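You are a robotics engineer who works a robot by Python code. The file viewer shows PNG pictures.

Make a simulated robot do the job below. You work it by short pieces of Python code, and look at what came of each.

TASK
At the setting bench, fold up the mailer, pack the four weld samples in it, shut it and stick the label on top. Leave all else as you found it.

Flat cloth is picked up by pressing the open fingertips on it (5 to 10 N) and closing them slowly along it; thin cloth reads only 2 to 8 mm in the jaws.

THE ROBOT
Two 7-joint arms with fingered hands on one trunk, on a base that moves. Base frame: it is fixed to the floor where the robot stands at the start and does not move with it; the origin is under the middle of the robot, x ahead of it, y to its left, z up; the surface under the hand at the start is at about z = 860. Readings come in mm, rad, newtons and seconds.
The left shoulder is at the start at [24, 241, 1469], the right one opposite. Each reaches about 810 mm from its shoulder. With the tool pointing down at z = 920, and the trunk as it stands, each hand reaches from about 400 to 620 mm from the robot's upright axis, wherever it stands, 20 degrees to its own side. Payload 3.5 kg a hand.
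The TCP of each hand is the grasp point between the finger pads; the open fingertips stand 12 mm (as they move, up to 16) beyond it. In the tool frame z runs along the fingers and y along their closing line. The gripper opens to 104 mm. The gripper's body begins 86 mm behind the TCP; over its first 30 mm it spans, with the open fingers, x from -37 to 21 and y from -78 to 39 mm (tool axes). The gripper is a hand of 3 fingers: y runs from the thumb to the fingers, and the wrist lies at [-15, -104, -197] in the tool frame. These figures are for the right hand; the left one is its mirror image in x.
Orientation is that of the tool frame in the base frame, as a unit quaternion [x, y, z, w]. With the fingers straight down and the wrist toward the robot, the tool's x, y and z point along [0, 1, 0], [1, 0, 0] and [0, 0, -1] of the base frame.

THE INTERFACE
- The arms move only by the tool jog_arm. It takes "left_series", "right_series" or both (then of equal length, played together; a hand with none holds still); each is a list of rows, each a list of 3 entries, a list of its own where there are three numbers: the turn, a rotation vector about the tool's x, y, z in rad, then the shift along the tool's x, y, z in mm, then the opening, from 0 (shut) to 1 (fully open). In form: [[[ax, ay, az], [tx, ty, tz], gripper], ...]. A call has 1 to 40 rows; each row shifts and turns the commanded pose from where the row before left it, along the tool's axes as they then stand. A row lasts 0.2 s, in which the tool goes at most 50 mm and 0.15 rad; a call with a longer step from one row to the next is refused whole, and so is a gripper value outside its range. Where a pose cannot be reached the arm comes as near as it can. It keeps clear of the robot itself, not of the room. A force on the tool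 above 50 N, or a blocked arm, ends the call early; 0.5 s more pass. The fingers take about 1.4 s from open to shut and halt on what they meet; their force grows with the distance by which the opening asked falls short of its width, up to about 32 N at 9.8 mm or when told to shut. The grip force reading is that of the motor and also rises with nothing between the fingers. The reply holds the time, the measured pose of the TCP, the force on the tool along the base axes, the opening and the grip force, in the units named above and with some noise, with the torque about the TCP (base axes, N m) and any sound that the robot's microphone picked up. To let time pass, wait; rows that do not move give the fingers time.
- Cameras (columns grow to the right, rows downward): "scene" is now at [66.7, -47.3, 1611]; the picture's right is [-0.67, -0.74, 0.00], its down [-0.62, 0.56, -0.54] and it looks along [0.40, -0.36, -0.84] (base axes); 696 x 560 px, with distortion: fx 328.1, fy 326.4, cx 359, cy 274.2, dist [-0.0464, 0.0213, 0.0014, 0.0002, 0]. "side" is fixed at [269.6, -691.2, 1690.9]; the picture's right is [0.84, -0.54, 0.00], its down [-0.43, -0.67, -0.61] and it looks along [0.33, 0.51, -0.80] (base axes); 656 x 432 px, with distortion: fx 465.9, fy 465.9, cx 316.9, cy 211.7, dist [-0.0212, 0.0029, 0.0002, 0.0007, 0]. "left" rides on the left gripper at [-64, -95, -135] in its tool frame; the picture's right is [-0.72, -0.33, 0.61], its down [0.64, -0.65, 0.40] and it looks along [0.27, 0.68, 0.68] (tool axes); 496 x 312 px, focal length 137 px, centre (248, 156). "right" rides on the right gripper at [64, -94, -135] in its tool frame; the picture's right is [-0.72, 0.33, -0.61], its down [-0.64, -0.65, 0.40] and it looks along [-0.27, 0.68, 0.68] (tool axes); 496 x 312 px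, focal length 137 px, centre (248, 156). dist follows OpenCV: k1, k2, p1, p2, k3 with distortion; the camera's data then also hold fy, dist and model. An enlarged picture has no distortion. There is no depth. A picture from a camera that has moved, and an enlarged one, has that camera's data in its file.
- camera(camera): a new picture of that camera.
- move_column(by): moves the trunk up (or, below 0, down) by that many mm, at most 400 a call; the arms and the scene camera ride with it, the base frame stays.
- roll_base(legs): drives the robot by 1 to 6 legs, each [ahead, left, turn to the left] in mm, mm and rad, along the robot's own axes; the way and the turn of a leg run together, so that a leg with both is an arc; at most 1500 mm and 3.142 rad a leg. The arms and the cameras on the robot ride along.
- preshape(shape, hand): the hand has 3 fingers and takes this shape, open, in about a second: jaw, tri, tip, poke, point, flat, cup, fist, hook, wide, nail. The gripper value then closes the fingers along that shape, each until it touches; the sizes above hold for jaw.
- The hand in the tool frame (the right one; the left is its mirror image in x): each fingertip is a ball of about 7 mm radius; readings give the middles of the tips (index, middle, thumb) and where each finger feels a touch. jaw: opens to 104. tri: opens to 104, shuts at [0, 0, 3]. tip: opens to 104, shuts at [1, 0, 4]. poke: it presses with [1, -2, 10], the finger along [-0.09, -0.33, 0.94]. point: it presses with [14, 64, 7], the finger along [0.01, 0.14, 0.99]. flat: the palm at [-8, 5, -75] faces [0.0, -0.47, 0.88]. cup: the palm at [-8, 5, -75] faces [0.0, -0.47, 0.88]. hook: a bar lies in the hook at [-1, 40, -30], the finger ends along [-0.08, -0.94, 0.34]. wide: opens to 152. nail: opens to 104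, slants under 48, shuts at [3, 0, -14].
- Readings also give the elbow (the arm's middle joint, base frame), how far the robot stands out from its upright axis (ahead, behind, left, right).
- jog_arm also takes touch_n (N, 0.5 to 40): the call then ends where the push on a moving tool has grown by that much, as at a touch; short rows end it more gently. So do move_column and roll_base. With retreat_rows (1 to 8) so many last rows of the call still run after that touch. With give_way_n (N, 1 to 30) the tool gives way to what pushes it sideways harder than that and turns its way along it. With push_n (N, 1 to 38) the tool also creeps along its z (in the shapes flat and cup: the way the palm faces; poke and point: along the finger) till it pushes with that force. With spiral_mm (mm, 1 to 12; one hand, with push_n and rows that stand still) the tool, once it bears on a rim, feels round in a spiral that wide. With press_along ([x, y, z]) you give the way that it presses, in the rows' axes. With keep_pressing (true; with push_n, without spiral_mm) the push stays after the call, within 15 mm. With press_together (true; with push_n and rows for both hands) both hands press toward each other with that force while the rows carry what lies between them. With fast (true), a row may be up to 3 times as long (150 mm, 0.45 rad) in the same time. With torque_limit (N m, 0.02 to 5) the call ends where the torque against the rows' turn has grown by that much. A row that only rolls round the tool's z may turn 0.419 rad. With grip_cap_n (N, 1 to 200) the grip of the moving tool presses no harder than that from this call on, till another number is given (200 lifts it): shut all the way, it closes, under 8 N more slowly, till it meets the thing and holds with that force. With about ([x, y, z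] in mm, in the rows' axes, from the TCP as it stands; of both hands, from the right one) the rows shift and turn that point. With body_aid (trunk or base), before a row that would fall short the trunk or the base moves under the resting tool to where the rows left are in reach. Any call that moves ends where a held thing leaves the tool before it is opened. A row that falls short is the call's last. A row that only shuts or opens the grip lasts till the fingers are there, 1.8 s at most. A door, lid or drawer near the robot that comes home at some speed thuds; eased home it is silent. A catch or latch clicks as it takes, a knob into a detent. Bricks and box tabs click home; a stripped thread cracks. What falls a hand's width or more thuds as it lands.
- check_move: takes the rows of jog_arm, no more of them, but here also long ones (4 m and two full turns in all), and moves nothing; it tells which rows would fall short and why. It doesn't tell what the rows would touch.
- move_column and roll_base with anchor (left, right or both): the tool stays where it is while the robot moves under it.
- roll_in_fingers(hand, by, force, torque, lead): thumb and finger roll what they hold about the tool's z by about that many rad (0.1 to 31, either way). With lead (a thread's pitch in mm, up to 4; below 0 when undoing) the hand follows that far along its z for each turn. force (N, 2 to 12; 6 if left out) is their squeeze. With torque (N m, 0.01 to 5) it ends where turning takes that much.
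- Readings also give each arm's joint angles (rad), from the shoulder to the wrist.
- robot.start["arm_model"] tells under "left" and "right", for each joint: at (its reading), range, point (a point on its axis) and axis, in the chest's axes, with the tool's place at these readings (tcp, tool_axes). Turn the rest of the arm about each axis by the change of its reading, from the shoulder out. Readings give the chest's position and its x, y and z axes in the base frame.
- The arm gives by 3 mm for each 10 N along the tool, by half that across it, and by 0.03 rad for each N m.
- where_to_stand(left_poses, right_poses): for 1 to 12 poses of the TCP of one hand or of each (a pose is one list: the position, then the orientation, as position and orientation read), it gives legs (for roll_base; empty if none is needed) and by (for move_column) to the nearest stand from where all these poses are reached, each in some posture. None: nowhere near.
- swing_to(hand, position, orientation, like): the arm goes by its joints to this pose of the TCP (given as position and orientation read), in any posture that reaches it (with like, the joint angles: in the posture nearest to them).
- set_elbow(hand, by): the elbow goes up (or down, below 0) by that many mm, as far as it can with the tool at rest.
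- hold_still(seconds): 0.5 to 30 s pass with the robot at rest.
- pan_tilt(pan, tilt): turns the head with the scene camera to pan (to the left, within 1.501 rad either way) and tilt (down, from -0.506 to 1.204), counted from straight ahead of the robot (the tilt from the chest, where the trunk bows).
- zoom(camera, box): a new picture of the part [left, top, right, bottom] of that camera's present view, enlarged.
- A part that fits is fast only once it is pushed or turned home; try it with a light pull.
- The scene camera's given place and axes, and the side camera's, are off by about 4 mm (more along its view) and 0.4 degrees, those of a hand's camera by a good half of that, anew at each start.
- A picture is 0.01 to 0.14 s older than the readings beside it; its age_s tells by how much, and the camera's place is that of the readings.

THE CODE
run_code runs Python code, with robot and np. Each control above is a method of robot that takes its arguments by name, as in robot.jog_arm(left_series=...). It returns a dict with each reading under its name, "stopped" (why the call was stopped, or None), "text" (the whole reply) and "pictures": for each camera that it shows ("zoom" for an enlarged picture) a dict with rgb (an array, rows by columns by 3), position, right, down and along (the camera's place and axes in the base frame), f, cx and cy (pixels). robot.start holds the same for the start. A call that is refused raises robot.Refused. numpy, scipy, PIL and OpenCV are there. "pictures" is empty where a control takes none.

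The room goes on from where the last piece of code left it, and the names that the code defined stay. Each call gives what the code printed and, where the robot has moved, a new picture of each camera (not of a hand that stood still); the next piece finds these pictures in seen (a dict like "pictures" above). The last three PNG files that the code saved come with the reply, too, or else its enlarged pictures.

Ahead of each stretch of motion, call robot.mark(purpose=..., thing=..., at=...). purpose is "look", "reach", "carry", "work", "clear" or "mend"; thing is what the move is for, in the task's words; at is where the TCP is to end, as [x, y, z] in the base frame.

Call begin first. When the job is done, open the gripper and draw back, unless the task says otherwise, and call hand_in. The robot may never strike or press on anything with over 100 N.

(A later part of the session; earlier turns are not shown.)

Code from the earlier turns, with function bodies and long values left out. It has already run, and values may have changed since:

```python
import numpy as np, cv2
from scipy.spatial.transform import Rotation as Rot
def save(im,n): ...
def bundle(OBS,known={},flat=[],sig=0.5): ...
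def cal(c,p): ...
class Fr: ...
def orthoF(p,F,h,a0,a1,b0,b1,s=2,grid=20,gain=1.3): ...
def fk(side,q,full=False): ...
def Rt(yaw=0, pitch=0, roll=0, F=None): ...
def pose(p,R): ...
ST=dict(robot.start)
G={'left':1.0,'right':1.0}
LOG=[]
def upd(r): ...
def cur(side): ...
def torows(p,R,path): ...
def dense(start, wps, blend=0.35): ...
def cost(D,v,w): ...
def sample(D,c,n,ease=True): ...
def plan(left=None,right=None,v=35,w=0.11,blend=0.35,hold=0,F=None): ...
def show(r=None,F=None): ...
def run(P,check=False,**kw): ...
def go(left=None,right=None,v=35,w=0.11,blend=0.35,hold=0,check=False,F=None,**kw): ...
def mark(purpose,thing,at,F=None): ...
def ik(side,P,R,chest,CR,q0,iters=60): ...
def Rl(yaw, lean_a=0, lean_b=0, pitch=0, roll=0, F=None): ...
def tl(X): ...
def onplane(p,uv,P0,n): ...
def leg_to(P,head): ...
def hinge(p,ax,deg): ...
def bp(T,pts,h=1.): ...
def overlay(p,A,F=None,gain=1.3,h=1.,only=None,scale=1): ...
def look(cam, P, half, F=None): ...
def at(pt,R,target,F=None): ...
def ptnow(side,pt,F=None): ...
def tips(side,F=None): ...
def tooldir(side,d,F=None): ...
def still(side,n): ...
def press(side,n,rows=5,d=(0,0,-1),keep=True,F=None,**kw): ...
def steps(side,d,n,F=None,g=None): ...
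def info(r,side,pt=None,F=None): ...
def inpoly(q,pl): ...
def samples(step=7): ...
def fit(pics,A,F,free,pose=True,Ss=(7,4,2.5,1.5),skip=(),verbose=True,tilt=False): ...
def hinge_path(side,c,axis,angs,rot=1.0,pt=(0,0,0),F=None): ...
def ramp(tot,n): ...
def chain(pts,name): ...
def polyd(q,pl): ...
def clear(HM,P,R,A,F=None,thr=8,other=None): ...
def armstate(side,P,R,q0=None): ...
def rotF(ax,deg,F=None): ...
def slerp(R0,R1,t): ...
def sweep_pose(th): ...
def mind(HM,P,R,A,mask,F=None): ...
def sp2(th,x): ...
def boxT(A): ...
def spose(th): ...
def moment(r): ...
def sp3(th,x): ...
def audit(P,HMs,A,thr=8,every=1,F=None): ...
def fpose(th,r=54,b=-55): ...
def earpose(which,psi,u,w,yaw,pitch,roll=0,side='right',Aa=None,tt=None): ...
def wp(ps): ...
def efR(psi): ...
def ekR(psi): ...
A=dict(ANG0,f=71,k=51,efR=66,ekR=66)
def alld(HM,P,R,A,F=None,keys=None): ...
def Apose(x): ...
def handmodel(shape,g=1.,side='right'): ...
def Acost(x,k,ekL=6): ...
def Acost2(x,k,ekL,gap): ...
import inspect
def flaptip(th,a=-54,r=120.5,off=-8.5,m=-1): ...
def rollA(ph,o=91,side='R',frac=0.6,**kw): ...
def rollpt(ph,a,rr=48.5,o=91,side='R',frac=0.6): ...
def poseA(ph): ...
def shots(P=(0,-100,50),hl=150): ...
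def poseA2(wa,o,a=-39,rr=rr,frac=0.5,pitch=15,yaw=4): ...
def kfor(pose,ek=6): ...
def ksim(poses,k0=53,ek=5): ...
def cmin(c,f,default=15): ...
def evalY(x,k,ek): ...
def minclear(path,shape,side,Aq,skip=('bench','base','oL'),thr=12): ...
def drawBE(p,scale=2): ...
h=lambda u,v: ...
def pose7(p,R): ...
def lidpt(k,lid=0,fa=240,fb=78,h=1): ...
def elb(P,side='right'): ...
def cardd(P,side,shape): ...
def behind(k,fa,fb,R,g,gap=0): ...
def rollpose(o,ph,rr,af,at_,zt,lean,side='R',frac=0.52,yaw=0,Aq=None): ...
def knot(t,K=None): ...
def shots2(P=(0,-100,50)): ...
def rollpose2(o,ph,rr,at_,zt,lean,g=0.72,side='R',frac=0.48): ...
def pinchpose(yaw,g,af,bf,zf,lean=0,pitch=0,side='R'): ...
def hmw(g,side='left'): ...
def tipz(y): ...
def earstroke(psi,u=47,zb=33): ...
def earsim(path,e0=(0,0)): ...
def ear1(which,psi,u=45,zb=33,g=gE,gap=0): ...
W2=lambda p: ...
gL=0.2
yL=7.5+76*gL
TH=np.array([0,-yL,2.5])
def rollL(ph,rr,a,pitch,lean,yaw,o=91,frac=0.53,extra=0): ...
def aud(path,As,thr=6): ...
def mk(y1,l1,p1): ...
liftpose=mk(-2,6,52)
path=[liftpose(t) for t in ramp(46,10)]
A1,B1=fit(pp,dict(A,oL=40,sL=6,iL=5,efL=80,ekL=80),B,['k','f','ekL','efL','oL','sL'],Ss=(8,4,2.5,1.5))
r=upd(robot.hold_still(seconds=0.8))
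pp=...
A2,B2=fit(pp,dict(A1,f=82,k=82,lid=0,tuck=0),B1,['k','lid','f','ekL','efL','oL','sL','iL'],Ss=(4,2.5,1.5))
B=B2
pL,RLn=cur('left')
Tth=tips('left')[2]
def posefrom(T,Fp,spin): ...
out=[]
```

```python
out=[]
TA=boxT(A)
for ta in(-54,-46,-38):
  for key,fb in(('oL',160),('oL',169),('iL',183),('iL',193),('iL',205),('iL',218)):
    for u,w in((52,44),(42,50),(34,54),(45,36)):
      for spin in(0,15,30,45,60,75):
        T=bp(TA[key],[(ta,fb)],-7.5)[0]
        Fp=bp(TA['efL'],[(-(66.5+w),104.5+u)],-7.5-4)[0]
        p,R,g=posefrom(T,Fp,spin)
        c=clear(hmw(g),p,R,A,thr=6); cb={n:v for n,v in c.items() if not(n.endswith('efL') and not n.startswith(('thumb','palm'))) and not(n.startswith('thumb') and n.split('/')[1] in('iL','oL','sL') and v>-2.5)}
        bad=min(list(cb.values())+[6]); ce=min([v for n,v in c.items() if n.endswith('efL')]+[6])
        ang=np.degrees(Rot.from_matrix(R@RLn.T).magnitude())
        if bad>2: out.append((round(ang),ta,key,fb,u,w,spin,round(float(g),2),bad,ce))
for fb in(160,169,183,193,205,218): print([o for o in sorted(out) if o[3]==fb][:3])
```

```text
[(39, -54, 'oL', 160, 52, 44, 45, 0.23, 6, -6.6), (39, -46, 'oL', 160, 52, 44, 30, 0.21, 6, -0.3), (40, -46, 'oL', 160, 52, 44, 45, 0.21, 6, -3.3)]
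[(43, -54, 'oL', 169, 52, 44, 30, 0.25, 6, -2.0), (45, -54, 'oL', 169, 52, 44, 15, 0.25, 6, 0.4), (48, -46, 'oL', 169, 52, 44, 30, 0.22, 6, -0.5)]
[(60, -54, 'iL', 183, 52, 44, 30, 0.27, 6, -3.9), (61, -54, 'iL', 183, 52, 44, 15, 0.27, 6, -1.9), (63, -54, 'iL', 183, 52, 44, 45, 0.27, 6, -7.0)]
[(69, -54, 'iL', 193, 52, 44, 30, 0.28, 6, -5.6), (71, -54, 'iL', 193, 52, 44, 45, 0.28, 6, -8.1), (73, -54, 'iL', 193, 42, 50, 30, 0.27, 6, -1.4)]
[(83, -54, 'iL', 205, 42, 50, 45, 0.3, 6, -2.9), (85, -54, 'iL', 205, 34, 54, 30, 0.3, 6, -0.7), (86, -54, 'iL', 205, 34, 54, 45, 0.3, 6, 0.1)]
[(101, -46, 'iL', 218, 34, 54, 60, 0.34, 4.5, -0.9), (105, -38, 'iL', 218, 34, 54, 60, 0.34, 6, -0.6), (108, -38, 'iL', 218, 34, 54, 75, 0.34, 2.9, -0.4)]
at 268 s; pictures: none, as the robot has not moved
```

```python
def Rfrom(y,spin):
    y=np.array(y,float); y/=np.linalg.norm(y); z0=np.array([0,0,-1.]); z0-=y*(y@z0); z0/=np.linalg.norm(z0)
    z=Rot.from_rotvec(y*np.radians(spin)).apply(z0); return B.R@np.c_[np.cross(y,z),y,z]
def thumbat(Aq,fb,a):
    key='oL' if fb<=171.5 else ('sL' if fb<=177.7 else 'iL'); return bp(boxT(Aq)[key],[(a,fb)],-7.5)[0]
def earsim2(path,As,e0):
    ef,ek=e0; out=[]
    for (p,R,g),Aq in zip(path,As):
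        HM=hmw(g)
        for it in range(80):
            c=clear(HM,p,R,dict(Aq,efL=ef,ekL=ek),thr=0.1); a_=any(n.endswith('/efL') for n in c); b_=any(n.endswith('/ekL') for n in c)
            if not(a_ or b_): break
            ef+=a_; ek+=b_
        out.append((ef,ek,{n:v for n,v in clear(HM,p,R,dict(Aq,efL=ef,ekL=ek),thr=5).items() if not n.endswith(('efL','ekL'))}))
    return out
for ta,yv,spin in[(-40,(28,-26,24),25),(-34,(30,-24,24),25),(-30,(32,-22,23),20),(-26,(30,-26,22),30),(-34,(34,-22,20),10)]:
    Rf=Rfrom(yv,spin); As=[dict(A,oL=o,sL=12,iL=10) for o in(25,30,35,40,45,50)]
    path=[(B.w(at(TH,Rf,thumbat(a_,165,ta))),Rf,gL) for a_ in As]
    print(ta,yv,spin,round(np.degrees(Rot.from_matrix(Rf@RLn.T).magnitude())),'idx',B.l(path[0][0]+Rf@[-6,yL,3.5]).round(0),'mid',B.l(path[0][0]+Rf@[11,yL,4]).round(0))
    for o in earsim2(path,As,(72,75)): print('   ',o)
```

```text
-40 (28, -26, 24) 25 38 idx [-14. 132.  39.] mid [ -6. 146.  45.]
    (77, 75, {'thumb/iL': -7.9, 'thumb/oL': -5.0, 'thumb/sL': -8.0, 'thumbtip/oL': -0.1, 'thumbtip/sL': 2.2})
    (77, 75, {'thumb/iL': -6.9, 'thumb/oL': -4.2, 'thumb/sL': -6.9, 'thumbtip/oL': -0.1, 'thumbtip/sL': 2.1})
    (78, 75, {'thumb/iL': -5.7, 'thumb/oL': -3.4, 'thumb/sL': -5.7, 'thumbtip/oL': -0.1, 'thumbtip/sL': 2.1})
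    (79, 75, {'thumb/iL': -4.4, 'thumb/oL': -2.7, 'thumb/sL': -4.4, 'thumbtip/oL': -0.1, 'thumbtip/sL': 2.1})
    (81, 75, {'thumb/iL': -3.2, 'thumb/oL': -1.9, 'thumb/sL': -3.2, 'thumbtip/oL': -0.1, 'thumbtip/sL': 2.1})
    (82, 75, {'thumb/iL': -1.9, 'thumb/oL': -1.1, 'thumb/sL': -1.9, 'thumbtip/oL': -0.1, 'thumbtip/sL': 2.1})
-34 (30, -24, 24) 25 35 idx [ -6. 134.  39.] mid [  1. 149.  44.]
    (76, 75, {'thumb/iL': -8.9, 'thumb/oL': -6.4, 'thumb/sL': -9.5, 'thumbtip/oL': -0.1, 'thumbtip/sL': 2.2})
    (76, 75, {'thumb/iL': -10.2, 'thumb/oL': -5.5, 'thumb/sL': -9.3, 'thumbtip/oL': -0.1, 'thumbtip/sL': 2.1})
    (76, 75, {'thumb/iL': -9.0, 'thumb/oL': -4.6, 'thumb/sL': -8.4, 'thumbtip/oL': -0.1, 'thumbtip/sL': 2.1})
    (76, 75, {'thumb/iL': -7.6, 'thumb/oL': -3.7, 'thumb/sL': -7.1, 'thumbtip/oL': -0.1, 'thumbtip/sL': 2.1})
    (76, 75, {'thumb/iL': -6.1, 'thumb/oL': -2.9, 'thumb/sL': -5.8, 'thumbtip/oL': -0.1, 'thumbtip/sL': 2.1})
    (76, 75, {'thumb/iL': -4.6, 'thumb/oL': -2.2, 'thumb/sL': -4.4, 'thumbtip/oL': -0.1, 'thumbtip/sL': 2.1})
-30 (32, -22, 23) 20 33 idx [  0. 136.  38.] mid [  7. 151.  43.]
    (72, 75, {'thumb/iL': -9.0, 'thumb/oL': -6.7, 'thumb/sL': -9.8, 'thumbtip/oL': -0.1, 'thumbtip/sL': 2.2})
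    (72, 75, {'thumb/iL': -9.3, 'thumb/oL': -5.8, 'thumb/sL': -9.4, 'thumbtip/oL': -0.1, 'thumbtip/sL': 2.1})
    (72, 75, {'thumb/iL': -9.9, 'thumb/oL': -4.9, 'thumb/sL': -8.2, 'thumbtip/oL': -0.1, 'thumbtip/sL': 2.1})
    (72, 75, {'thumb/iL': -9.7, 'thumb/oL': -4.1, 'thumb/sL': -6.9, 'thumbtip/oL': -0.1, 'thumbtip/sL': 2.1})
    (72, 75, {'thumb/iL': -7.8, 'thumb/oL': -3.4, 'thumb/sL': -5.6, 'thumbtip/oL': -0.1, 'thumbtip/sL': 2.1})
    (72, 75, {'thumb/iL': -5.9, 'thumb/oL': -2.6, 'thumb/sL': -4.3, 'thumbtip/oL': -0.1, 'thumbtip/sL': 2.1})
-26 (30, -26, 22) 30 40 idx [  2. 132.  36.] mid [  9. 146.  43.]
    (78, 75, {'thumb/iL': -7.5, 'thumb/oL': -7.4, 'thumb/sL': -9.9, 'thumbtip/oL': -0.1, 'thumbtip/sL': 2.2})
    (78, 75, {'thumb/iL': -8.9, 'thumb/oL': -6.5, 'thumb/sL': -9.5, 'thumbtip/oL': -0.1, 'thumbtip/sL': 2.2})
    (78, 75, {'thumb/iL': -10.3, 'thumb/oL': -5.6, 'thumb/sL': -9.6, 'thumbtip/oL': -0.1, 'thumbtip/sL': 2.1})
    (78, 75, {'thumb/iL': -10.5, 'thumb/oL': -4.7, 'thumb/sL': -8.7, 'thumbtip/oL': -0.1, 'thumbtip/sL': 2.1})
    (78, 75, {'thumb/iL': -9.3, 'thumb/oL': -3.8, 'thumb/sL': -7.4, 'thumbtip/oL': -0.1, 'thumbtip/sL': 2.1})
    (78, 75, {'thumb/iL': -8.0, 'thumb/oL': -3.0, 'thumb/sL': -6.0, 'thumbtip/oL': -0.1, 'thumbtip/sL': 2.1})
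-34 (34, -22, 20) 10 35 idx [ -2. 136.  36.] mid [  6. 151.  38.]
    (72, 75, {'thumb/iL': -9.6, 'thumb/oL': -6.1, 'thumb/sL': -8.6, 'thumbtip/oL': -0.1, 'thumbtip/sL': 2.2})
    (72, 75, {'thumb/iL': -9.7, 'thumb/oL': -5.1, 'thumb/sL': -7.4, 'thumbtip/oL': -0.1, 'thumbtip/sL': 2.2})
    (72, 75, {'thumb/iL': -10.5, 'thumb/oL': -4.2, 'thumb/sL': -6.1, 'thumbtip/oL': -0.1, 'thumbtip/sL': 2.2})
    (72, 75, {'thumb/iL': -8.3, 'thumb/oL': -3.3, 'thumb/sL': -4.8, 'thumbtip/oL': -0.1, 'thumbtip/sL': 2.1})
    (72, 75, {'thumb/iL': -6.0, 'thumb/oL': -2.5, 'thumb/sL': -3.5, 'thumbtip/oL': -0.1, 'thumbtip/sL': 2.1})
    (72, 75, {'thumb/iL': -4.5, 'thumb/oL': -1.9, 'thumb/sL': -2.2, 'thumbtip/oL': -0.1, 'thumbtip/sL': 2.1})
at 268 s; pictures: none, as the robot has not moved
```

```python
gN=0.25; yN=7.5+76*gN
def tpose(T,R,g): return (B.w(at([0,-(7.5+76*g),2.5],R,T)),R,g)
q0=np.linalg.inv(boxT(A)['iL'])@np.r_[Tth,1]; print('thumb in flat coords',q0.round(1))
def build(Rf,ta=-56):
    path=[];As=[]
    for t in ramp(1,12):
        s=np.clip((t-0.25)/0.75,0,1); R=slerp(RLn,Rf,min(1,t/0.8)) ; g=gL+(gN-gL)*min(1,t*3)
        fb=q0[1]+(166-q0[1])*s; ph=np.interp(s,[0,0.7,1],[41,26,22]); Aq=dict(A,oL=np.interp(s,[0,1],[26.3,25]),sL=ph*.6,iL=ph*.4)
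        path.append(tpose(thumbat(Aq,fb,np.interp(t,[0,.4],[q0[0],ta])),R,g)); As.append(Aq)
    for o in 25+ramp(25,6):
        Aq=dict(A,oL=o,sL=12,iL=9); path.append(tpose(thumbat(Aq,166,ta),Rf,gN)); As.append(Aq)
    return path,As
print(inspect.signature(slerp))
for yv,spin in[((28,-40,19),35),((28,-40,19),50)]:
    Rf=Rfrom(yv,spin); path,As=build(Rf); print(yv,spin,round(np.degrees(Rot.from_matrix(Rf@RLn.T).magnitude())))
    q=ST['left_joint angles']
    for (p,R,g),o in zip(path,earsim2(path,As,(72,75))):
        q,e,el=armstate('left',p,R,q); print('  ',B.l(p+R@[-6,7.5+76*g,3.5]).round(0),'q6 %.2f e%.0f'%(q[5],e),o)
```

```text
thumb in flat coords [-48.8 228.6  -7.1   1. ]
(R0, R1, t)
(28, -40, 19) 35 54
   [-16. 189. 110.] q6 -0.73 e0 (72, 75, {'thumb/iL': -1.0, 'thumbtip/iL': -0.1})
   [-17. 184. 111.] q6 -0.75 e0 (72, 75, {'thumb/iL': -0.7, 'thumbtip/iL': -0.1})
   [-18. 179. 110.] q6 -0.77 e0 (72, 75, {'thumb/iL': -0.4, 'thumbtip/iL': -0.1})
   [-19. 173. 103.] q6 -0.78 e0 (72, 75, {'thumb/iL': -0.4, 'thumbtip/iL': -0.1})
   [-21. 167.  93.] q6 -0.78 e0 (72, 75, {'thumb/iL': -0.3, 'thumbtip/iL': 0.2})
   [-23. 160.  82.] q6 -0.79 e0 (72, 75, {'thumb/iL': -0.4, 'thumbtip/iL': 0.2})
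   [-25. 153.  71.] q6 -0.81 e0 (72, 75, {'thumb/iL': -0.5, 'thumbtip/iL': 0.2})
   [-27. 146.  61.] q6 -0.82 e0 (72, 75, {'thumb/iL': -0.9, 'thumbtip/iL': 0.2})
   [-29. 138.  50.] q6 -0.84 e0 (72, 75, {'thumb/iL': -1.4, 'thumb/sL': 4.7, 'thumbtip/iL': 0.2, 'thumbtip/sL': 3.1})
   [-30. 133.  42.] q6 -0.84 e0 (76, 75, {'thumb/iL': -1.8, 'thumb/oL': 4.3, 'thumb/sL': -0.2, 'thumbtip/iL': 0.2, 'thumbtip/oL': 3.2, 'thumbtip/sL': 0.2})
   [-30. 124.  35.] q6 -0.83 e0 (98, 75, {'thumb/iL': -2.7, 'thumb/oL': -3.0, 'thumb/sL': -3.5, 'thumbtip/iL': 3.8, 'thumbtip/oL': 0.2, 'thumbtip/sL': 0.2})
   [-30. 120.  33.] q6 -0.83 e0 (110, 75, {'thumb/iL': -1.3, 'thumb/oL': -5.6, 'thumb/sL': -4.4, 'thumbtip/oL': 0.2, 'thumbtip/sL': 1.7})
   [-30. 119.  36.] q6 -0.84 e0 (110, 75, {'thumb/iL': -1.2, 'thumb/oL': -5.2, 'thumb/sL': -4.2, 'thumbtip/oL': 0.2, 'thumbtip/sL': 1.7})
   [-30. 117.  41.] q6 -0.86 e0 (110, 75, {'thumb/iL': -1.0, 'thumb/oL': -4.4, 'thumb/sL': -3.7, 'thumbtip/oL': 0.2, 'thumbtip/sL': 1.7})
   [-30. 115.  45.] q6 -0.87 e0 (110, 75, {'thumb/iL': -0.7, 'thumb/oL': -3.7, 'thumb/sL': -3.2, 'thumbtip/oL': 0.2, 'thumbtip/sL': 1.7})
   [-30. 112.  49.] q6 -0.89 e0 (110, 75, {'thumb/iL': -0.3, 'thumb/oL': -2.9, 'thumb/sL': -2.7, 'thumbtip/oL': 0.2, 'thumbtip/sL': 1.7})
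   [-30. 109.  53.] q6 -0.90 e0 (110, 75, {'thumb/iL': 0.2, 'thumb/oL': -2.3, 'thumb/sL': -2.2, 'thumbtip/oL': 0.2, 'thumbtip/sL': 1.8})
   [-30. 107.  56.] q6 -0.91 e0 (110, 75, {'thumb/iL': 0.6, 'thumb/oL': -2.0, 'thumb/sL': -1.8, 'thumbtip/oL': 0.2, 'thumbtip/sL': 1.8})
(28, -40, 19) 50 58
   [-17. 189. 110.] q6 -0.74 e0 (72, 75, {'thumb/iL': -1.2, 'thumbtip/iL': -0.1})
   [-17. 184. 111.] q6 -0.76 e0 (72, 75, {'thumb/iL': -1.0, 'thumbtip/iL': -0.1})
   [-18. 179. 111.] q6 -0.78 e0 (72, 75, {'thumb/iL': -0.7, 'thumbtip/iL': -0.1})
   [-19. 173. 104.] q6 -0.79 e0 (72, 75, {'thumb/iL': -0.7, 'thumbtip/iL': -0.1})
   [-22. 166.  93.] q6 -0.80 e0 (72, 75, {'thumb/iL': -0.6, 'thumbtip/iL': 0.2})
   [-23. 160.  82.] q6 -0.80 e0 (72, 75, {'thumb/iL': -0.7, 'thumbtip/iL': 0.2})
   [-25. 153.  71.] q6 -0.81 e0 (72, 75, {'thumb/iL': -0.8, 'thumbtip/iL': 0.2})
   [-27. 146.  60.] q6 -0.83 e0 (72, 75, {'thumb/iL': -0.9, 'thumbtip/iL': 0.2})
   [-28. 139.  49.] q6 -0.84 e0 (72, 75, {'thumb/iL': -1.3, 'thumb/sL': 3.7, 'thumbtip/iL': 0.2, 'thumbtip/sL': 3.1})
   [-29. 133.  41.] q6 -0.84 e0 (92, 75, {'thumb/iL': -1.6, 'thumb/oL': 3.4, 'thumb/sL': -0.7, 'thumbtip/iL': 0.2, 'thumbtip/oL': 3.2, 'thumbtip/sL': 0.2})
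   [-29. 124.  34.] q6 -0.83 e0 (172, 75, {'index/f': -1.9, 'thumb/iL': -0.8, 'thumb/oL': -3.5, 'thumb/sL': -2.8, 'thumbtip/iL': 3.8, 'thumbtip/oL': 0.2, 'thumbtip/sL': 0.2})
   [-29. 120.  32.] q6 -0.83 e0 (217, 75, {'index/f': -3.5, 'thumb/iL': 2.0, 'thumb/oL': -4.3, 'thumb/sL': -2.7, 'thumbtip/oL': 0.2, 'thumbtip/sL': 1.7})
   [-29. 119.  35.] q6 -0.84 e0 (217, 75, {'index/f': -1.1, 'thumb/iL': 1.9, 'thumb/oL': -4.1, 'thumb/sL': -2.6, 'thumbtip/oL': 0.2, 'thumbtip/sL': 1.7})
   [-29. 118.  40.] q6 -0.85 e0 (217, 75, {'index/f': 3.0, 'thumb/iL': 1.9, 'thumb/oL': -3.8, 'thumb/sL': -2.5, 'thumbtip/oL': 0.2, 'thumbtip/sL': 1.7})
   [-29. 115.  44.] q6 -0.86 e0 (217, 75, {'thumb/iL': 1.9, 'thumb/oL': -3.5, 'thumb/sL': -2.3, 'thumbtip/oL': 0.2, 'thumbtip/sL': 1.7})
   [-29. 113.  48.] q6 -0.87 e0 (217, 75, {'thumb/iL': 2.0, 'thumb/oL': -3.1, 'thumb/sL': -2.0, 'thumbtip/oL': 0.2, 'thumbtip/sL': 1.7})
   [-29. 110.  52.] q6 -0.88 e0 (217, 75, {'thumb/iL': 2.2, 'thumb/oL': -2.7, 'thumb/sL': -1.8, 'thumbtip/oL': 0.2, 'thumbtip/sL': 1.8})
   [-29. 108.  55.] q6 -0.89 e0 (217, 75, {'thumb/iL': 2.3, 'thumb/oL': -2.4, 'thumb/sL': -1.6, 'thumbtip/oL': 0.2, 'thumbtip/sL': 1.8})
at 268 s; pictures: none, as the robot has not moved
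```

```python
def build(Rf,fbe=188,ta=-54):
    path=[];As=[]
    for t in ramp(1,10):
        s=np.clip((t-0.25)/0.75,0,1); R=slerp(RLn,Rf,min(1,t/0.9)) ; g=gL+(gN-gL)*min(1,t*3)
        fb=q0[1]+(fbe-q0[1])*s; ph=np.interp(s,[0,1],[41,27]); Aq=dict(A,oL=np.interp(s,[0,1],[26.3,25.5]),sL=ph*.6,iL=ph*.4)
        path.append(tpose(thumbat(Aq,fb,np.interp(t,[0,.4],[q0[0],ta])),R,g)); As.append(Aq)
    for o in 25.5+ramp(20,5):
        Aq=dict(A,oL=o,sL=16,iL=10); path.append(tpose(thumbat(Aq,fbe,ta),Rf,gN)); As.append(Aq)
    return path,As
for yv,spin in[((26,-45,6),40),((24,-46,10),40),((26,-45,4),48)]:
    Rf=Rfrom(yv,spin); path,As=build(Rf); print(yv,spin,round(np.degrees(Rot.from_matrix(Rf@RLn.T).magnitude())))
    for (p,R,g),o in list(zip(path,earsim2(path,As,(72,75))))[6:]:
        print('  ',B.l(p+R@[-6,7.5+76*g,3.5]).round(0),o)
```

```text
(26, -45, 6) 40 68
   [-25. 147.  62.] (72, 75, {'thumb/iL': -2.1, 'thumbtip/iL': 0.2})
   [-28. 141.  50.] (72, 75, {'thumb/iL': -2.8, 'thumbtip/iL': 0.2})
   [-31. 137.  40.] (82, 75, {'thumb/iL': -3.3, 'thumbtip/iL': 0.2})
   [-31. 135.  37.] (90, 75, {'thumb/iL': -3.5, 'thumbtip/iL': 0.2})
   [-31. 133.  41.] (90, 75, {'thumb/iL': -3.2, 'thumbtip/iL': 0.2})
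   [-31. 130.  47.] (90, 75, {'thumb/iL': -2.7, 'thumbtip/iL': 0.2})
   [-31. 126.  52.] (90, 75, {'thumb/iL': -2.1, 'thumbtip/iL': 0.2})
   [-31. 121.  58.] (90, 75, {'thumb/iL': -1.4, 'thumbtip/iL': 0.2})
   [-31. 119.  61.] (90, 75, {'thumb/iL': -1.1, 'thumbtip/iL': 0.2})
(24, -46, 10) 40 66
   [-27. 147.  65.] (72, 75, {'thumb/iL': -1.3, 'thumbtip/iL': 0.2})
   [-30. 141.  54.] (72, 75, {'thumb/iL': -1.9, 'thumbtip/iL': 0.2})
   [-33. 136.  44.] (73, 75, {'thumb/iL': -2.4, 'thumbtip/iL': 0.2})
   [-33. 134.  41.] (79, 75, {'thumb/iL': -2.5, 'thumbtip/iL': 0.2})
   [-33. 132.  45.] (80, 75, {'thumb/iL': -2.3, 'thumbtip/iL': 0.2})
   [-33. 129.  51.] (81, 75, {'thumb/iL': -1.7, 'thumbtip/iL': 0.2})
   [-33. 125.  56.] (84, 75, {'thumb/iL': -1.1, 'thumbtip/iL': 0.2})
   [-33. 121.  62.] (85, 75, {'thumb/iL': -0.5, 'thumbtip/iL': 0.2})
   [-33. 118.  65.] (85, 75, {'thumb/iL': -0.1, 'thumbtip/iL': 0.2})
(26, -45, 4) 48 72
   [-25. 147.  61.] (72, 75, {'thumb/iL': -2.4, 'thumbtip/iL': 0.2})
   [-28. 141.  48.] (72, 75, {'thumb/iL': -3.0, 'thumbtip/iL': 0.2})
   [-30. 137.  38.] (96, 75, {'thumb/iL': -3.5, 'thumbtip/iL': 0.2})
   [-30. 135.  35.] (108, 75, {'index/f': 2.2, 'thumb/iL': -3.6, 'thumbtip/iL': 0.2})
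   [-30. 133.  38.] (108, 75, {'index/f': 4.6, 'thumb/iL': -3.4, 'thumbtip/iL': 0.2})
   [-30. 130.  44.] (108, 75, {'thumb/iL': -2.9, 'thumbtip/iL': 0.2})
   [-30. 126.  50.] (108, 75, {'thumb/iL': -2.4, 'thumbtip/iL': 0.2})
   [-30. 122.  55.] (108, 75, {'thumb/iL': -1.9, 'thumbtip/iL': 0.2})
   [-30. 119.  58.] (108, 75, {'thumb/iL': -1.6, 'thumbtip/iL': 0.2})
at 268 s; pictures: none, as the robot has not moved
```

```python
def fixthumb(pose,Aq,gap=0):
    p,R,g=pose; c=clear(hmw(g),p,R,Aq,thr=10); d=min(v for n,v in c.items() if n.startswith('thumb') and n.split('/')[1] in('iL','sL','oL'))
    n=-boxT(Aq)['iL'][:3,2]; return (p+B.R@n*(gap-d),R,g)
Rf=Rfrom((26,-45.5,7),41); path,As=build(Rf)
path=[fixthumb(p,a,gp) for p,a,gp in zip(path,As,np.r_[np.linspace(-1.2,1.5,10),[1.5]*5])]
for o in earsim2(path[7:],As[7:],(72,75)): print(o)
mark('mend','mailer (nudge the stuck left front ear inward)',B.l(path[9][0]))
r=run({'left':path[:10]}); show(r); info(r,'left')
pp=[look('side',[0,130,40],110),look('scene',[0,130,40],150),look('right',[-20,115,25],80),look('side',[0,-60,50],200)]
A2,B2=fit(pp,dict(As[9],efL=86),B,['f','ekL','efL','oL','sL'],Ss=(6,4,2.5,1.5))
save(overlay(pp[0],A2,B2,scale=1.3),'a.png'); save(overlay(pp[2],A2,B2,gain=1.8,only=['efL','ekL','oL','f'],scale=1.3),'b.png')
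```

```text
(72, 75, {'thumb/iL': 0.9, 'thumbtip/iL': 3.7})
(76, 75, {'thumb/iL': 0.7, 'thumbtip/iL': 4.5})
(82, 75, {'thumb/iL': 0.9, 'thumbtip/iL': 5.0})
(84, 75, {'thumb/iL': 1.0, 'thumbtip/iL': 4.8})
(84, 75, {'thumb/iL': 1.2, 'thumbtip/iL': 4.2})
(84, 75, {'thumb/iL': 1.5, 'thumbtip/iL': 3.6})
(86, 75, {'thumb/iL': 1.5, 'thumbtip/iL': 3.0})
(86, 75, {'thumb/iL': 1.5, 'thumbtip/iL': 2.6})
   left_touch: [[-12.8, 46.3, -35.4], -, [2.2, -26.5, -13.5]]
   right_touch: [[9.6, 36.7, 11.2], [-9.1, 34.4, 10.7], [5.5, -41.0, 11.5]]
left [-42.9 163.5  39.1] F [-1.8  1.5 -0.7] w 38.4 gf 0.0 elb [-317.  470.  162.] q [ 0.19  0.54 -0.87  2.11 -0.36 -1.06  0.12]
right [  6.  -34.8  13.5] F [-1.6  0.  23.3] w 56.2 gf 0.7 elb [-260. -196.  253.] q [ 0.96  0.13 -0.84  0.83  1.32 -1.3  -1.33]
left tips [[-31.9, 139.4, 36.3], [-20.7, 147.0, 46.3], [-55.0, 187.0, 33.6]] touch [[-12.8, 46.3, -35.4], None, [2.2, -26.5, -13.5]] meanF None 
fit n 228 med 0.35 pose in B0 [-101.2  -15.9] yaw 11.4 {'f': 87.5, 'ekL': 74.2, 'efL': 90.5, 'oL': 24.6, 'sL': 13.6}
at 271 s; pictures: scene, left, side, a.png, b.png
```

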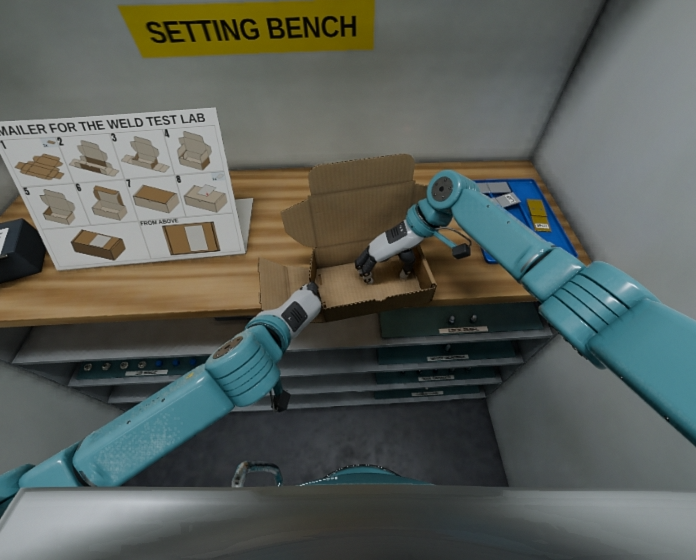

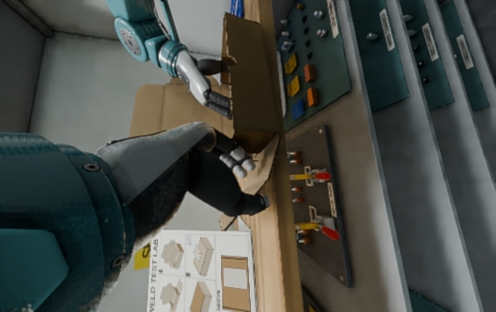

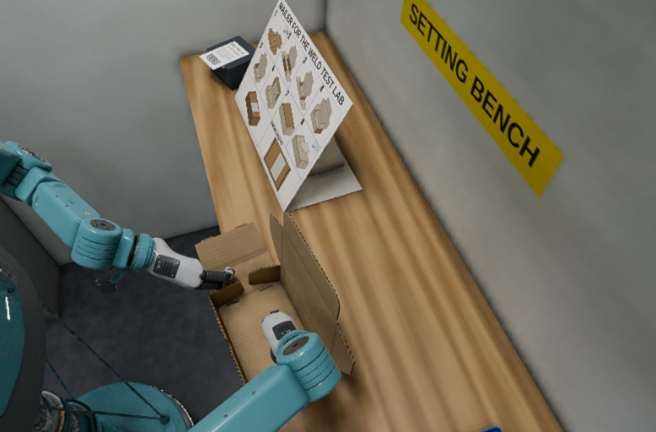

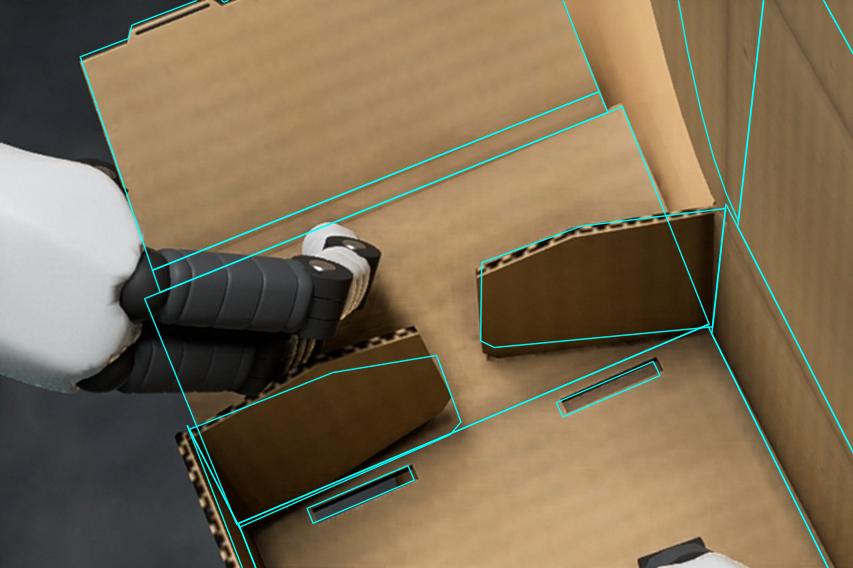

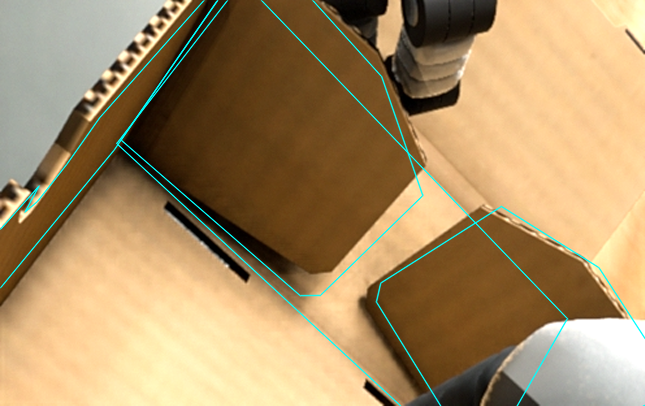

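```python
mark('work','mailer (fold up the left side wall)',B.l(path[-1][0]))
rows=torows(path[9][0],path[9][1],path[10:])
r=upd(robot.jog_arm(left_series=rows+[[[0,0,0],[0,0,0],gN]]*2,touch_n=3)); G['left']=gN; show(r); info(r,'left'); print(B.l(path[-1][0]))
pp=[look('side',[0,130,40],110),look('scene',[0,130,40],150),look('right',[-20,115,25],80)]
A2,B2=fit(pp,dict(As[-1],efL=84,ekL=80,f=82),B,['ekL','efL','oL','sL'],pose=False,Ss=(8,4,2.5,1.5))
save(overlay(pp[0],A2,B2,scale=1.3),'a.png'); save(overlay(pp[2],A2,B2,gain=1.8,only=['efL','ekL','oL','f'],scale=1.3),'b.png')
```

```text
left_mean force: [-0.61, 1.06, -0.91]
   left_touch: [-, -, [-0.6, -25.9, -12.9]]
   right_mean force: [-1.93, -0.19, 23.71]
   right_touch: [[10.3, 37.7, 11.5], [-8.7, 34.1, 10.8], [4.9, -41.4, 11.8]]
left [-44.2 145.6  64.5] F [-0.6  0.7 -1.4] w 38.2 gf 0.0 elb [-309.  452.  159.] q [ 0.24  0.48 -0.88  2.15 -0.33 -1.16  0.06]
right [  6.  -34.8  13.5] F [-2.1 -0.5 24. ] w 56.2 gf 0.9 elb [-260. -196.  253.] q [ 0.96  0.13 -0.84  0.83  1.32 -1.3  -1.33]
left tips [[-33.2, 121.5, 61.7], [-22.0, 129.1, 71.8], [-56.3, 169.1, 58.9]] touch [None, None, [-0.6, -25.9, -12.9]] meanF [-0.72  0.99 -0.91] 
[-42.5161 145.5188  63.7846]
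fit n 145 med 0.35 pose in B0 [-98.7 -15.3] yaw 12.33 {'ekL': 81.2, 'efL': 76.0, 'oL': 45.5, 'sL': 12.6}
at 273 s; pictures: scene, left, side, a.png, b.png
```

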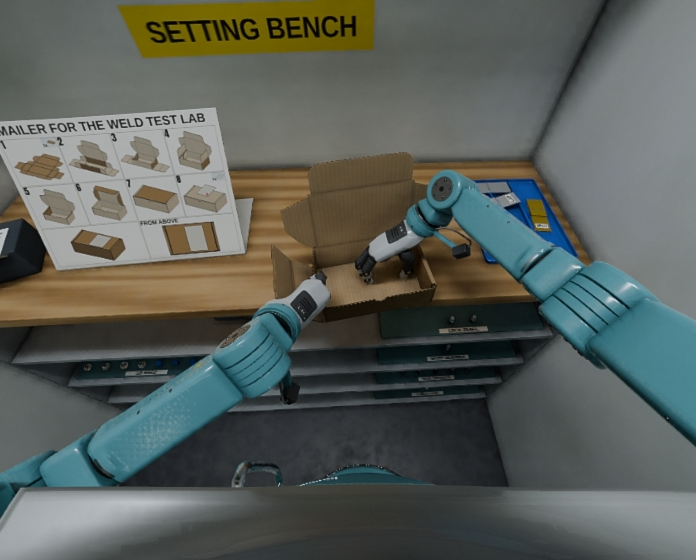

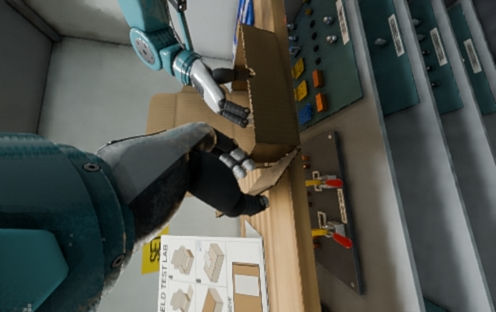

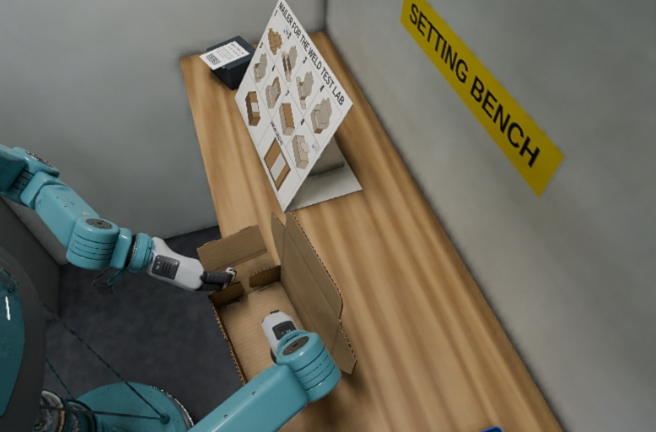

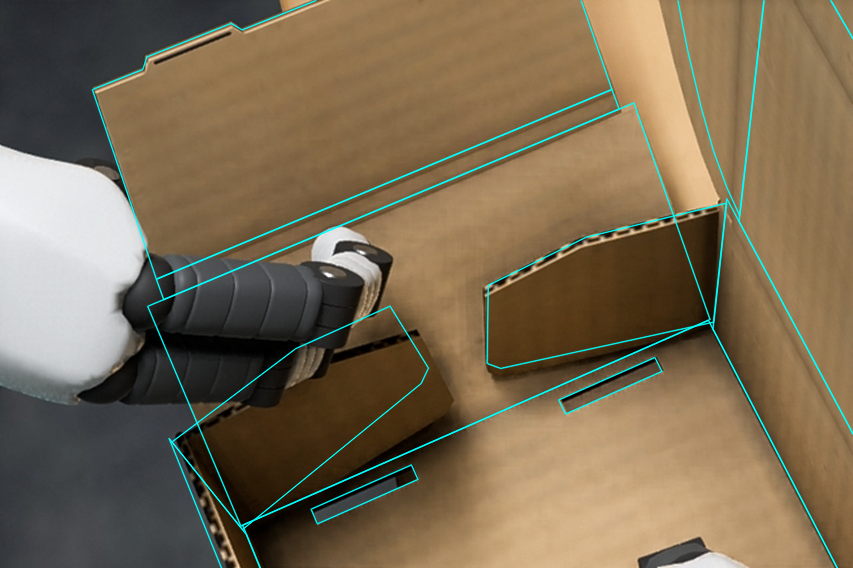

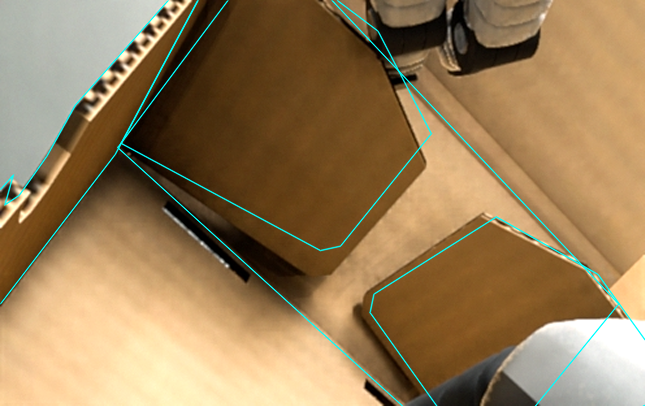

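```python
KL=np.array([[30,46,-48,31,3,-7],[55,44,-40,25,2,-5],[90,42,-29,13,0,-3],[120,42,-27,8,-2,-2],[150,44,-26,3,-6,-1],[170,45,-26,1,-9,0],[180,45,-26,0,-10,0]])
(pe,Re_,_),Ae=rollL(*KL[0]); Rc=cur('left')[1]
path3=[];As3=[]
for t in ramp(1,12):
    Aq=dict(A,oL=45.5+45.5*t,sL=np.interp(t,[0,.7,1],[13,14,16]),iL=np.interp(t,[0,.7,1],[10,11,14]),efL=88,ekL=88)
    s=min(1,t/0.65); R=slerp(Rc,Re_,np.clip((t-0.35)/0.65,0,1)); g=gN+(gL-gN)*np.clip((t-0.6)/0.4,0,1)
    path3.append(fixthumb(tpose(thumbat(Aq,188+(177.7+46-188)*s,-54+6*t),R,g),Aq,0)); As3.append(Aq)
aud(path3,As3,thr=8); print(B.l(path3[-1][0]),B.l(pe))
```

```text
0 e0 [-305.  448.  158.] [ 2.15 -1.18  0.05] {'index/efL': 3.4, 'indextip/efL': 5.0, 'thumb/iL': 0.0, 'thumbtip/iL': 1.3}
1 e0 [-301.  443.  157.] [ 2.16 -1.21  0.03] {'indextip/efL': 7.2, 'thumb/iL': -0.0, 'thumbtip/iL': 0.7}
2 e0 [-297.  437.  157.] [ 2.18 -1.24  0.02] {'thumb/iL': 0.0, 'thumbtip/iL': 0.2}
3 e0 [-292.  430.  156.] [ 2.18 -1.28  0.  ] {'thumb/iL': 0.2, 'thumbtip/iL': 0.0}
4 e0 [-296.  421.  152.] [ 2.19 -1.29  0.06] {'thumb/iL': 0.5, 'thumbtip/iL': -0.0}
5 e0 [-305.  410.  147.] [ 2.2  -1.28  0.15] {'thumb/iL': 0.7, 'thumbtip/iL': -0.0}
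6 e0 [-314.  397.  141.] [ 2.2  -1.28  0.24] {'middletip/iL': 7.3, 'thumb/iL': 1.0, 'thumbtip/iL': 0.0}
7 e0 [-325.  383.  136.] [ 2.19 -1.27  0.34] {'middletip/iL': 4.3, 'thumb/iL': 1.2, 'thumbtip/iL': -0.0}
8 e0 [-339.  370.  132.] [ 2.18 -1.24  0.45] {'indextip/iL': 7.5, 'middletip/iL': 4.1, 'thumb/iL': 1.5, 'thumbtip/iL': 0.0}
9 e0 [-352.  355.  129.] [ 2.15 -1.22  0.56] {'indextip/iL': 4.7, 'thumb/iL': 1.6, 'thumbtip/iL': 0.0}
10 e0 [-367.  341.  127.] [ 2.13 -1.19  0.69] {'indextip/iL': 5.1, 'thumb/iL': 1.7, 'thumbtip/iL': 0.0}
11 e0 [-375.  332.  126.] [ 2.11 -1.17  0.77] {'indextip/iL': 7.0, 'thumb/iL': 1.8, 'thumbtip/iL': 0.0}
[-29.9653  86.6772 128.6581] [-29.9653  88.435  125.7531]
at 273 s; pictures: none, as the robot has not moved
```

```python
KL[0,1]=49; KL[1,1]=46
path3=[]
for t in ramp(1,11):
    Aq=dict(A,oL=45.5+45.5*t,sL=np.interp(t,[0,.7,1],[13,14,16]),iL=np.interp(t,[0,.7,1],[10,11,14]),efL=88,ekL=88)
    s=min(1,t/0.65); R=slerp(Rc,Re_,np.clip((t-0.35)/0.65,0,1)); g=gN+(gL-gN)*np.clip((t-0.6)/0.4,0,1)
    path3.append(fixthumb(tpose(thumbat(Aq,188+(177.7+49-188)*s,-54+6*t),R,g),Aq,0))
path4=[rollL(*knot(t,KL),o=92,frac=0.55)[0] for t in ramp(2,8)]
mark('work','mailer (roll the left inner wall over the ears)',B.l(rollL(*KL[-1])[0][0]))
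r=run({'left':path3+path4}); show(r); info(r,'left'); print(B.l(path4[-1][0]))
pp=[look('side',[0,70,50],150),look('scene',[0,70,50],200),look('right',[0,90,40],110),look('left',[-20,60,50],110)]
A2,B2=fit(pp,dict(rollL(*KL[2])[1],f=83,efL=95,ekL=95),B,['oL','sL','iL','f'],pose=False,Ss=(8,4,2.5,1.5))
save(overlay(pp[0],A2,B2,scale=1.3),'a.png'); save(overlay(pp[2],A2,B2,gain=2.0,only=['efL','ekL','iL','f'],scale=1.3),'b.png')
```

```text
Traceback (most recent call last):
  File "code143", line 9, in <module>
    r=run({'left':path3+path4}); show(r); info(r,'left'); print(B.l(path4[-1][0]))
  File "code12", line 67, in run
    r=upd(robot.jog_arm(**{k:v[i:i+40] for k,v in args.items()},**kw))
          ~~~~~~~~~~~~~^^^^^^^^^^^^^^^^^^^^^^^^^^^^^^^^^^^^^^^^^^^^^^
Refused: row 5 steps farther than a row can; nothing moved
at 273 s; pictures: scene, side
```

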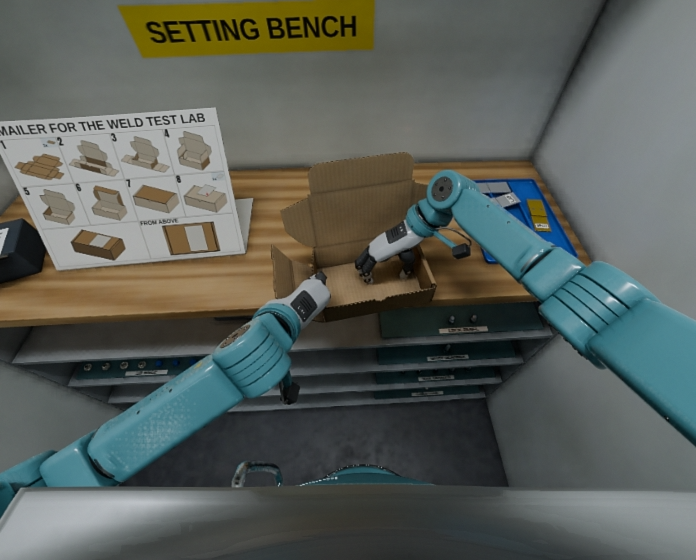

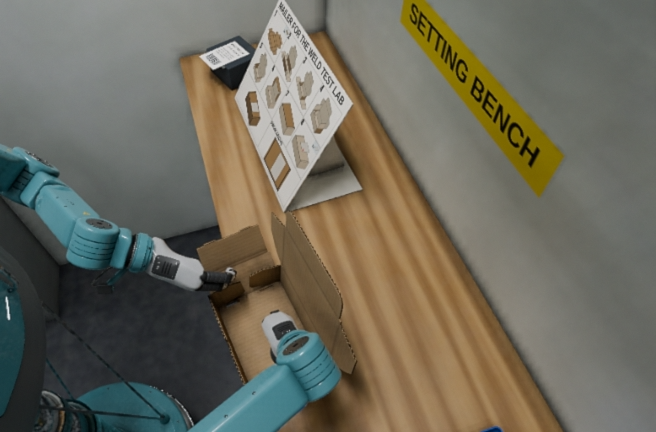

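```python
path3=[]
for t in ramp(1,15):
    Aq=dict(A,oL=45.5+45.5*t,sL=np.interp(t,[0,.7,1],[13,14,16]),iL=np.interp(t,[0,.7,1],[10,11,14]),efL=88,ekL=88)
    s=min(1,t/0.65); R=slerp(Rc,Re_,np.clip((t-0.35)/0.65,0,1)); g=gN+(gL-gN)*np.clip((t-0.6)/0.4,0,1)
    path3.append(fixthumb(tpose(thumbat(Aq,188+(177.7+49-188)*s,-54+6*t),R,g),Aq,0))
r=run({'left':path3+path4}); show(r); info(r,'left'); print(B.l(path4[-1][0]))
pp=[look('side',[0,70,50],150),look('scene',[0,70,50],200),look('right',[0,90,40],110),look('left',[-20,60,50],110)]
A2,B2=fit(pp,dict(rollL(*KL[2])[1],f=83,efL=95,ekL=95),B,['oL','sL','iL','f'],pose=False,Ss=(8,4,2.5,1.5))
save(overlay(pp[0],A2,B2,scale=1.3),'a.png'); save(overlay(pp[2],A2,B2,gain=2.0,only=['efL','ekL','iL','f'],scale=1.3),'b.png')
```

```text
left_touch: [-, -, [-5.1, -26.2, 11.7]]
   right_touch: [[10.5, 36.6, 10.5], [-8.3, 34.4, 11.8], [5.0, -41.0, 10.9]]
left [-8.4 55.9 85.7] F [-0.9 -0.1  1.9] w 30.5 gf 0.1 elb [-270.  316.  155.] q [ 0.44  0.05 -0.82  1.82 -0.4  -1.53  0.92]
right [  6.  -34.9  13.5] F [-1.8 -0.1 23.4] w 56.2 gf 0.9 elb [-257. -194.  254.] q [ 0.96  0.13 -0.84  0.83  1.32 -1.3  -1.33]
left tips [[14.3, 48.9, 87.1], [15.3, 64.7, 87.0], [-29.8, 56.2, 77.5]] touch [None, None, [-5.1, -26.2, 11.7]] meanF None 
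[-7.4737 56.9535 83.3898]
fit n 141 med 0.49 pose in B0 [-98.7 -15.3] yaw 12.33 {'oL': 90.2, 'sL': 59.4, 'iL': 34.6, 'f': 86.5}
at 278 s; pictures: scene, left, side, a.png, b.png
```

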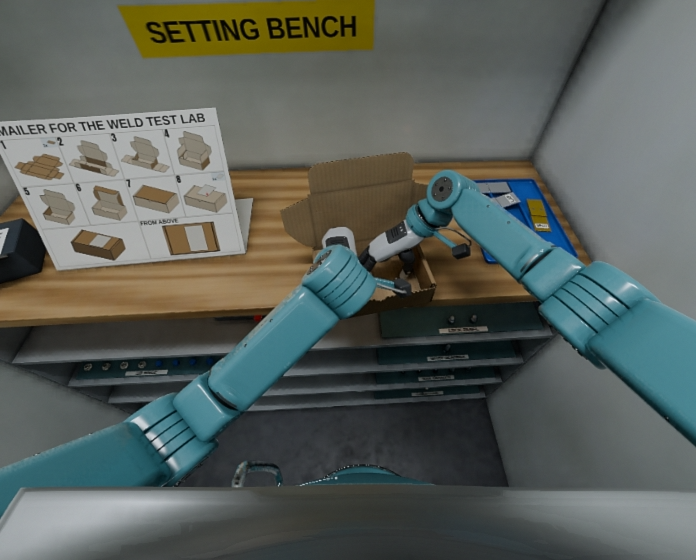

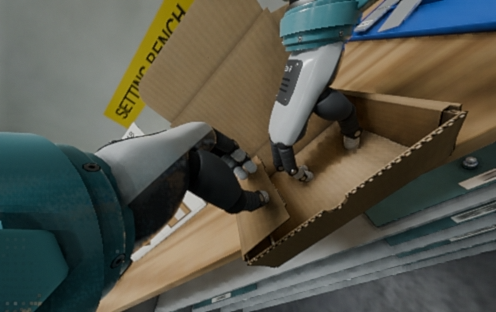

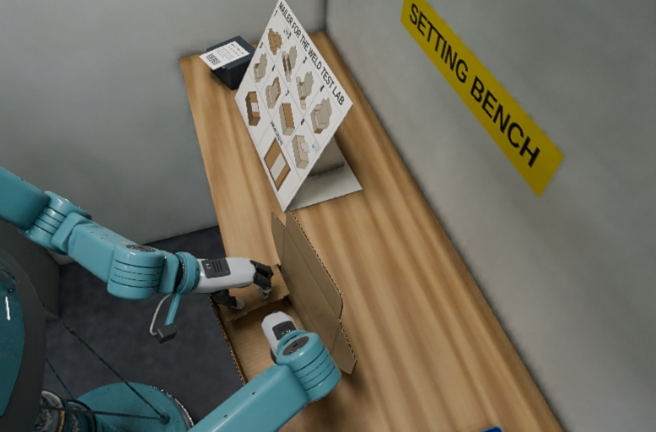

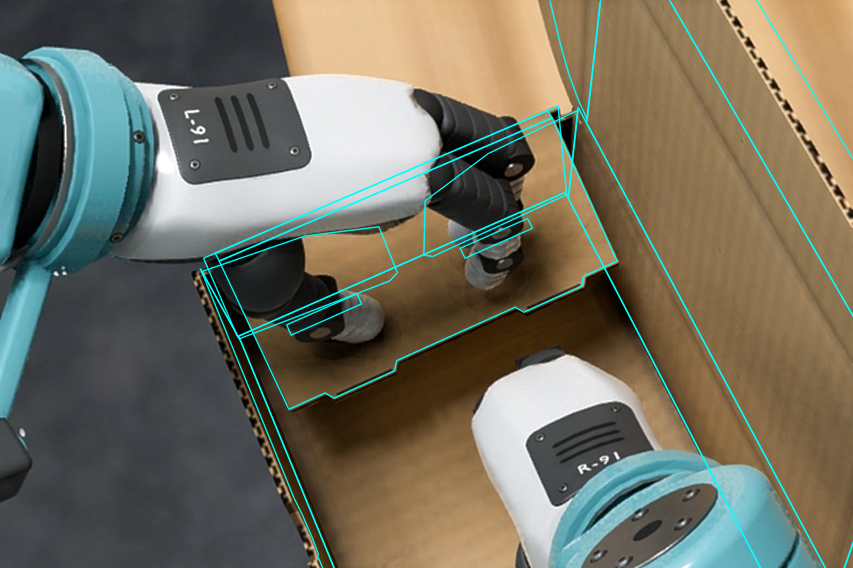

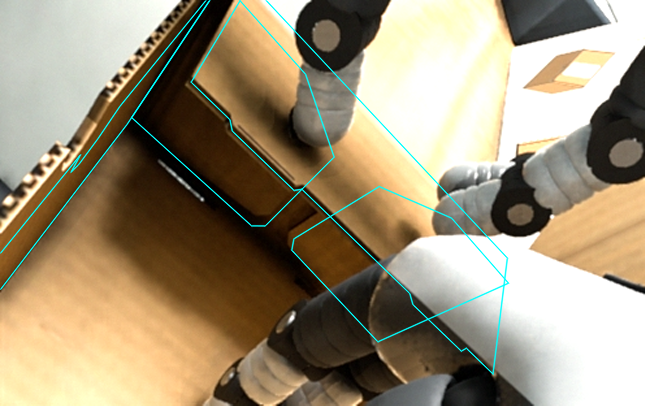

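```python
r=press('right',32,rows=3)
path5=[rollL(*knot(t,KL),o=90.5,frac=0.57)[0] for t in 2+ramp(2.5,10)]
rows=torows(path4[-1][0],path4[-1][1],path5)
r=upd(robot.jog_arm(left_series=rows)); show(r); info(r,'left'); print(B.l(path5[-1][0]))
pp=[look('side',[0,70,40],130),look('scene',[0,70,50],200),look('right',[0,90,20],100),look('left',[-30,90,50],100)]
A2,B2=fit(pp,dict(rollL(*knot(4.5,KL),o=89)[1],f=82,k=82),B,['oL','iL'],pose=False,Ss=(8,4,2.5,1.5))
save(overlay(pp[0],A2,B2,scale=1.3,only=['oL','sL','iL','base']),'a.png'); save(overlay(pp[2],A2,B2,gain=2.2,only=['iL','base'],scale=1.3),'b.png'); save(overlay(pp[3],A2,B2,gain=1.6,only=['oL','iL'],scale=1.3),'c.png')
```

```text
left_mean force: [-0.01, -0.73, 1.43]
   left_touch: [-, -, [-3.8, -26.4, 12.9]]
   right_mean force: [-3.37, 0.18, 29.14]
   right_touch: [[10.7, 37.0, 10.4], [-9.4, 33.9, 11.5], [5.5, -41.0, 11.5]]
left [-7.7 55.6 84.6] F [ 0.1 -0.8  1.4] w 32.3 gf 0.1 elb [-270.  316.  155.] q [ 0.44  0.05 -0.82  1.82 -0.4  -1.52  0.92]
right [  5.3 -34.7  14.5] F [-3.1 -0.2 32.7] w 56.2 gf 0.2 elb [-258. -193.  253.] q [ 0.97  0.13 -0.84  0.82  1.32 -1.3  -1.34]
   left_touch: [-, [14.7, 20.4, 12.1], -]
   right_touch: [[9.4, 37.8, 10.4], [-9.2, 34.3, 10.5], [5.4, -41.5, 10.5]]
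left [-3.6 65.7 28.4] F [-0.1 -2.   1.3] w 30.9 gf 0.1 elb [-261.  290.  165.] q [ 0.5  -0.03 -0.77  1.56 -0.34 -1.57  0.87]
right [  5.4 -34.7  14.4] F [-4.1 -0.  32. ] w 56.2 gf 1.0 elb [-258. -193.  253.] q [ 0.97  0.13 -0.84  0.82  1.32 -1.3  -1.34]
left tips [[19.2, 60.2, 24.6], [18.6, 76.4, 25.9], [-27.7, 66.4, 25.1]] touch [None, [14.7, 20.4, 12.1], None] meanF None 
[-3.4019 66.7667 27.5161]
fit n 83 med 0.57 pose in B0 [-98.7 -15.3] yaw 12.33 {'oL': 89.4, 'iL': 62.6}
at 281 s; pictures: scene, left, side, a.png, b.png, c.png
```

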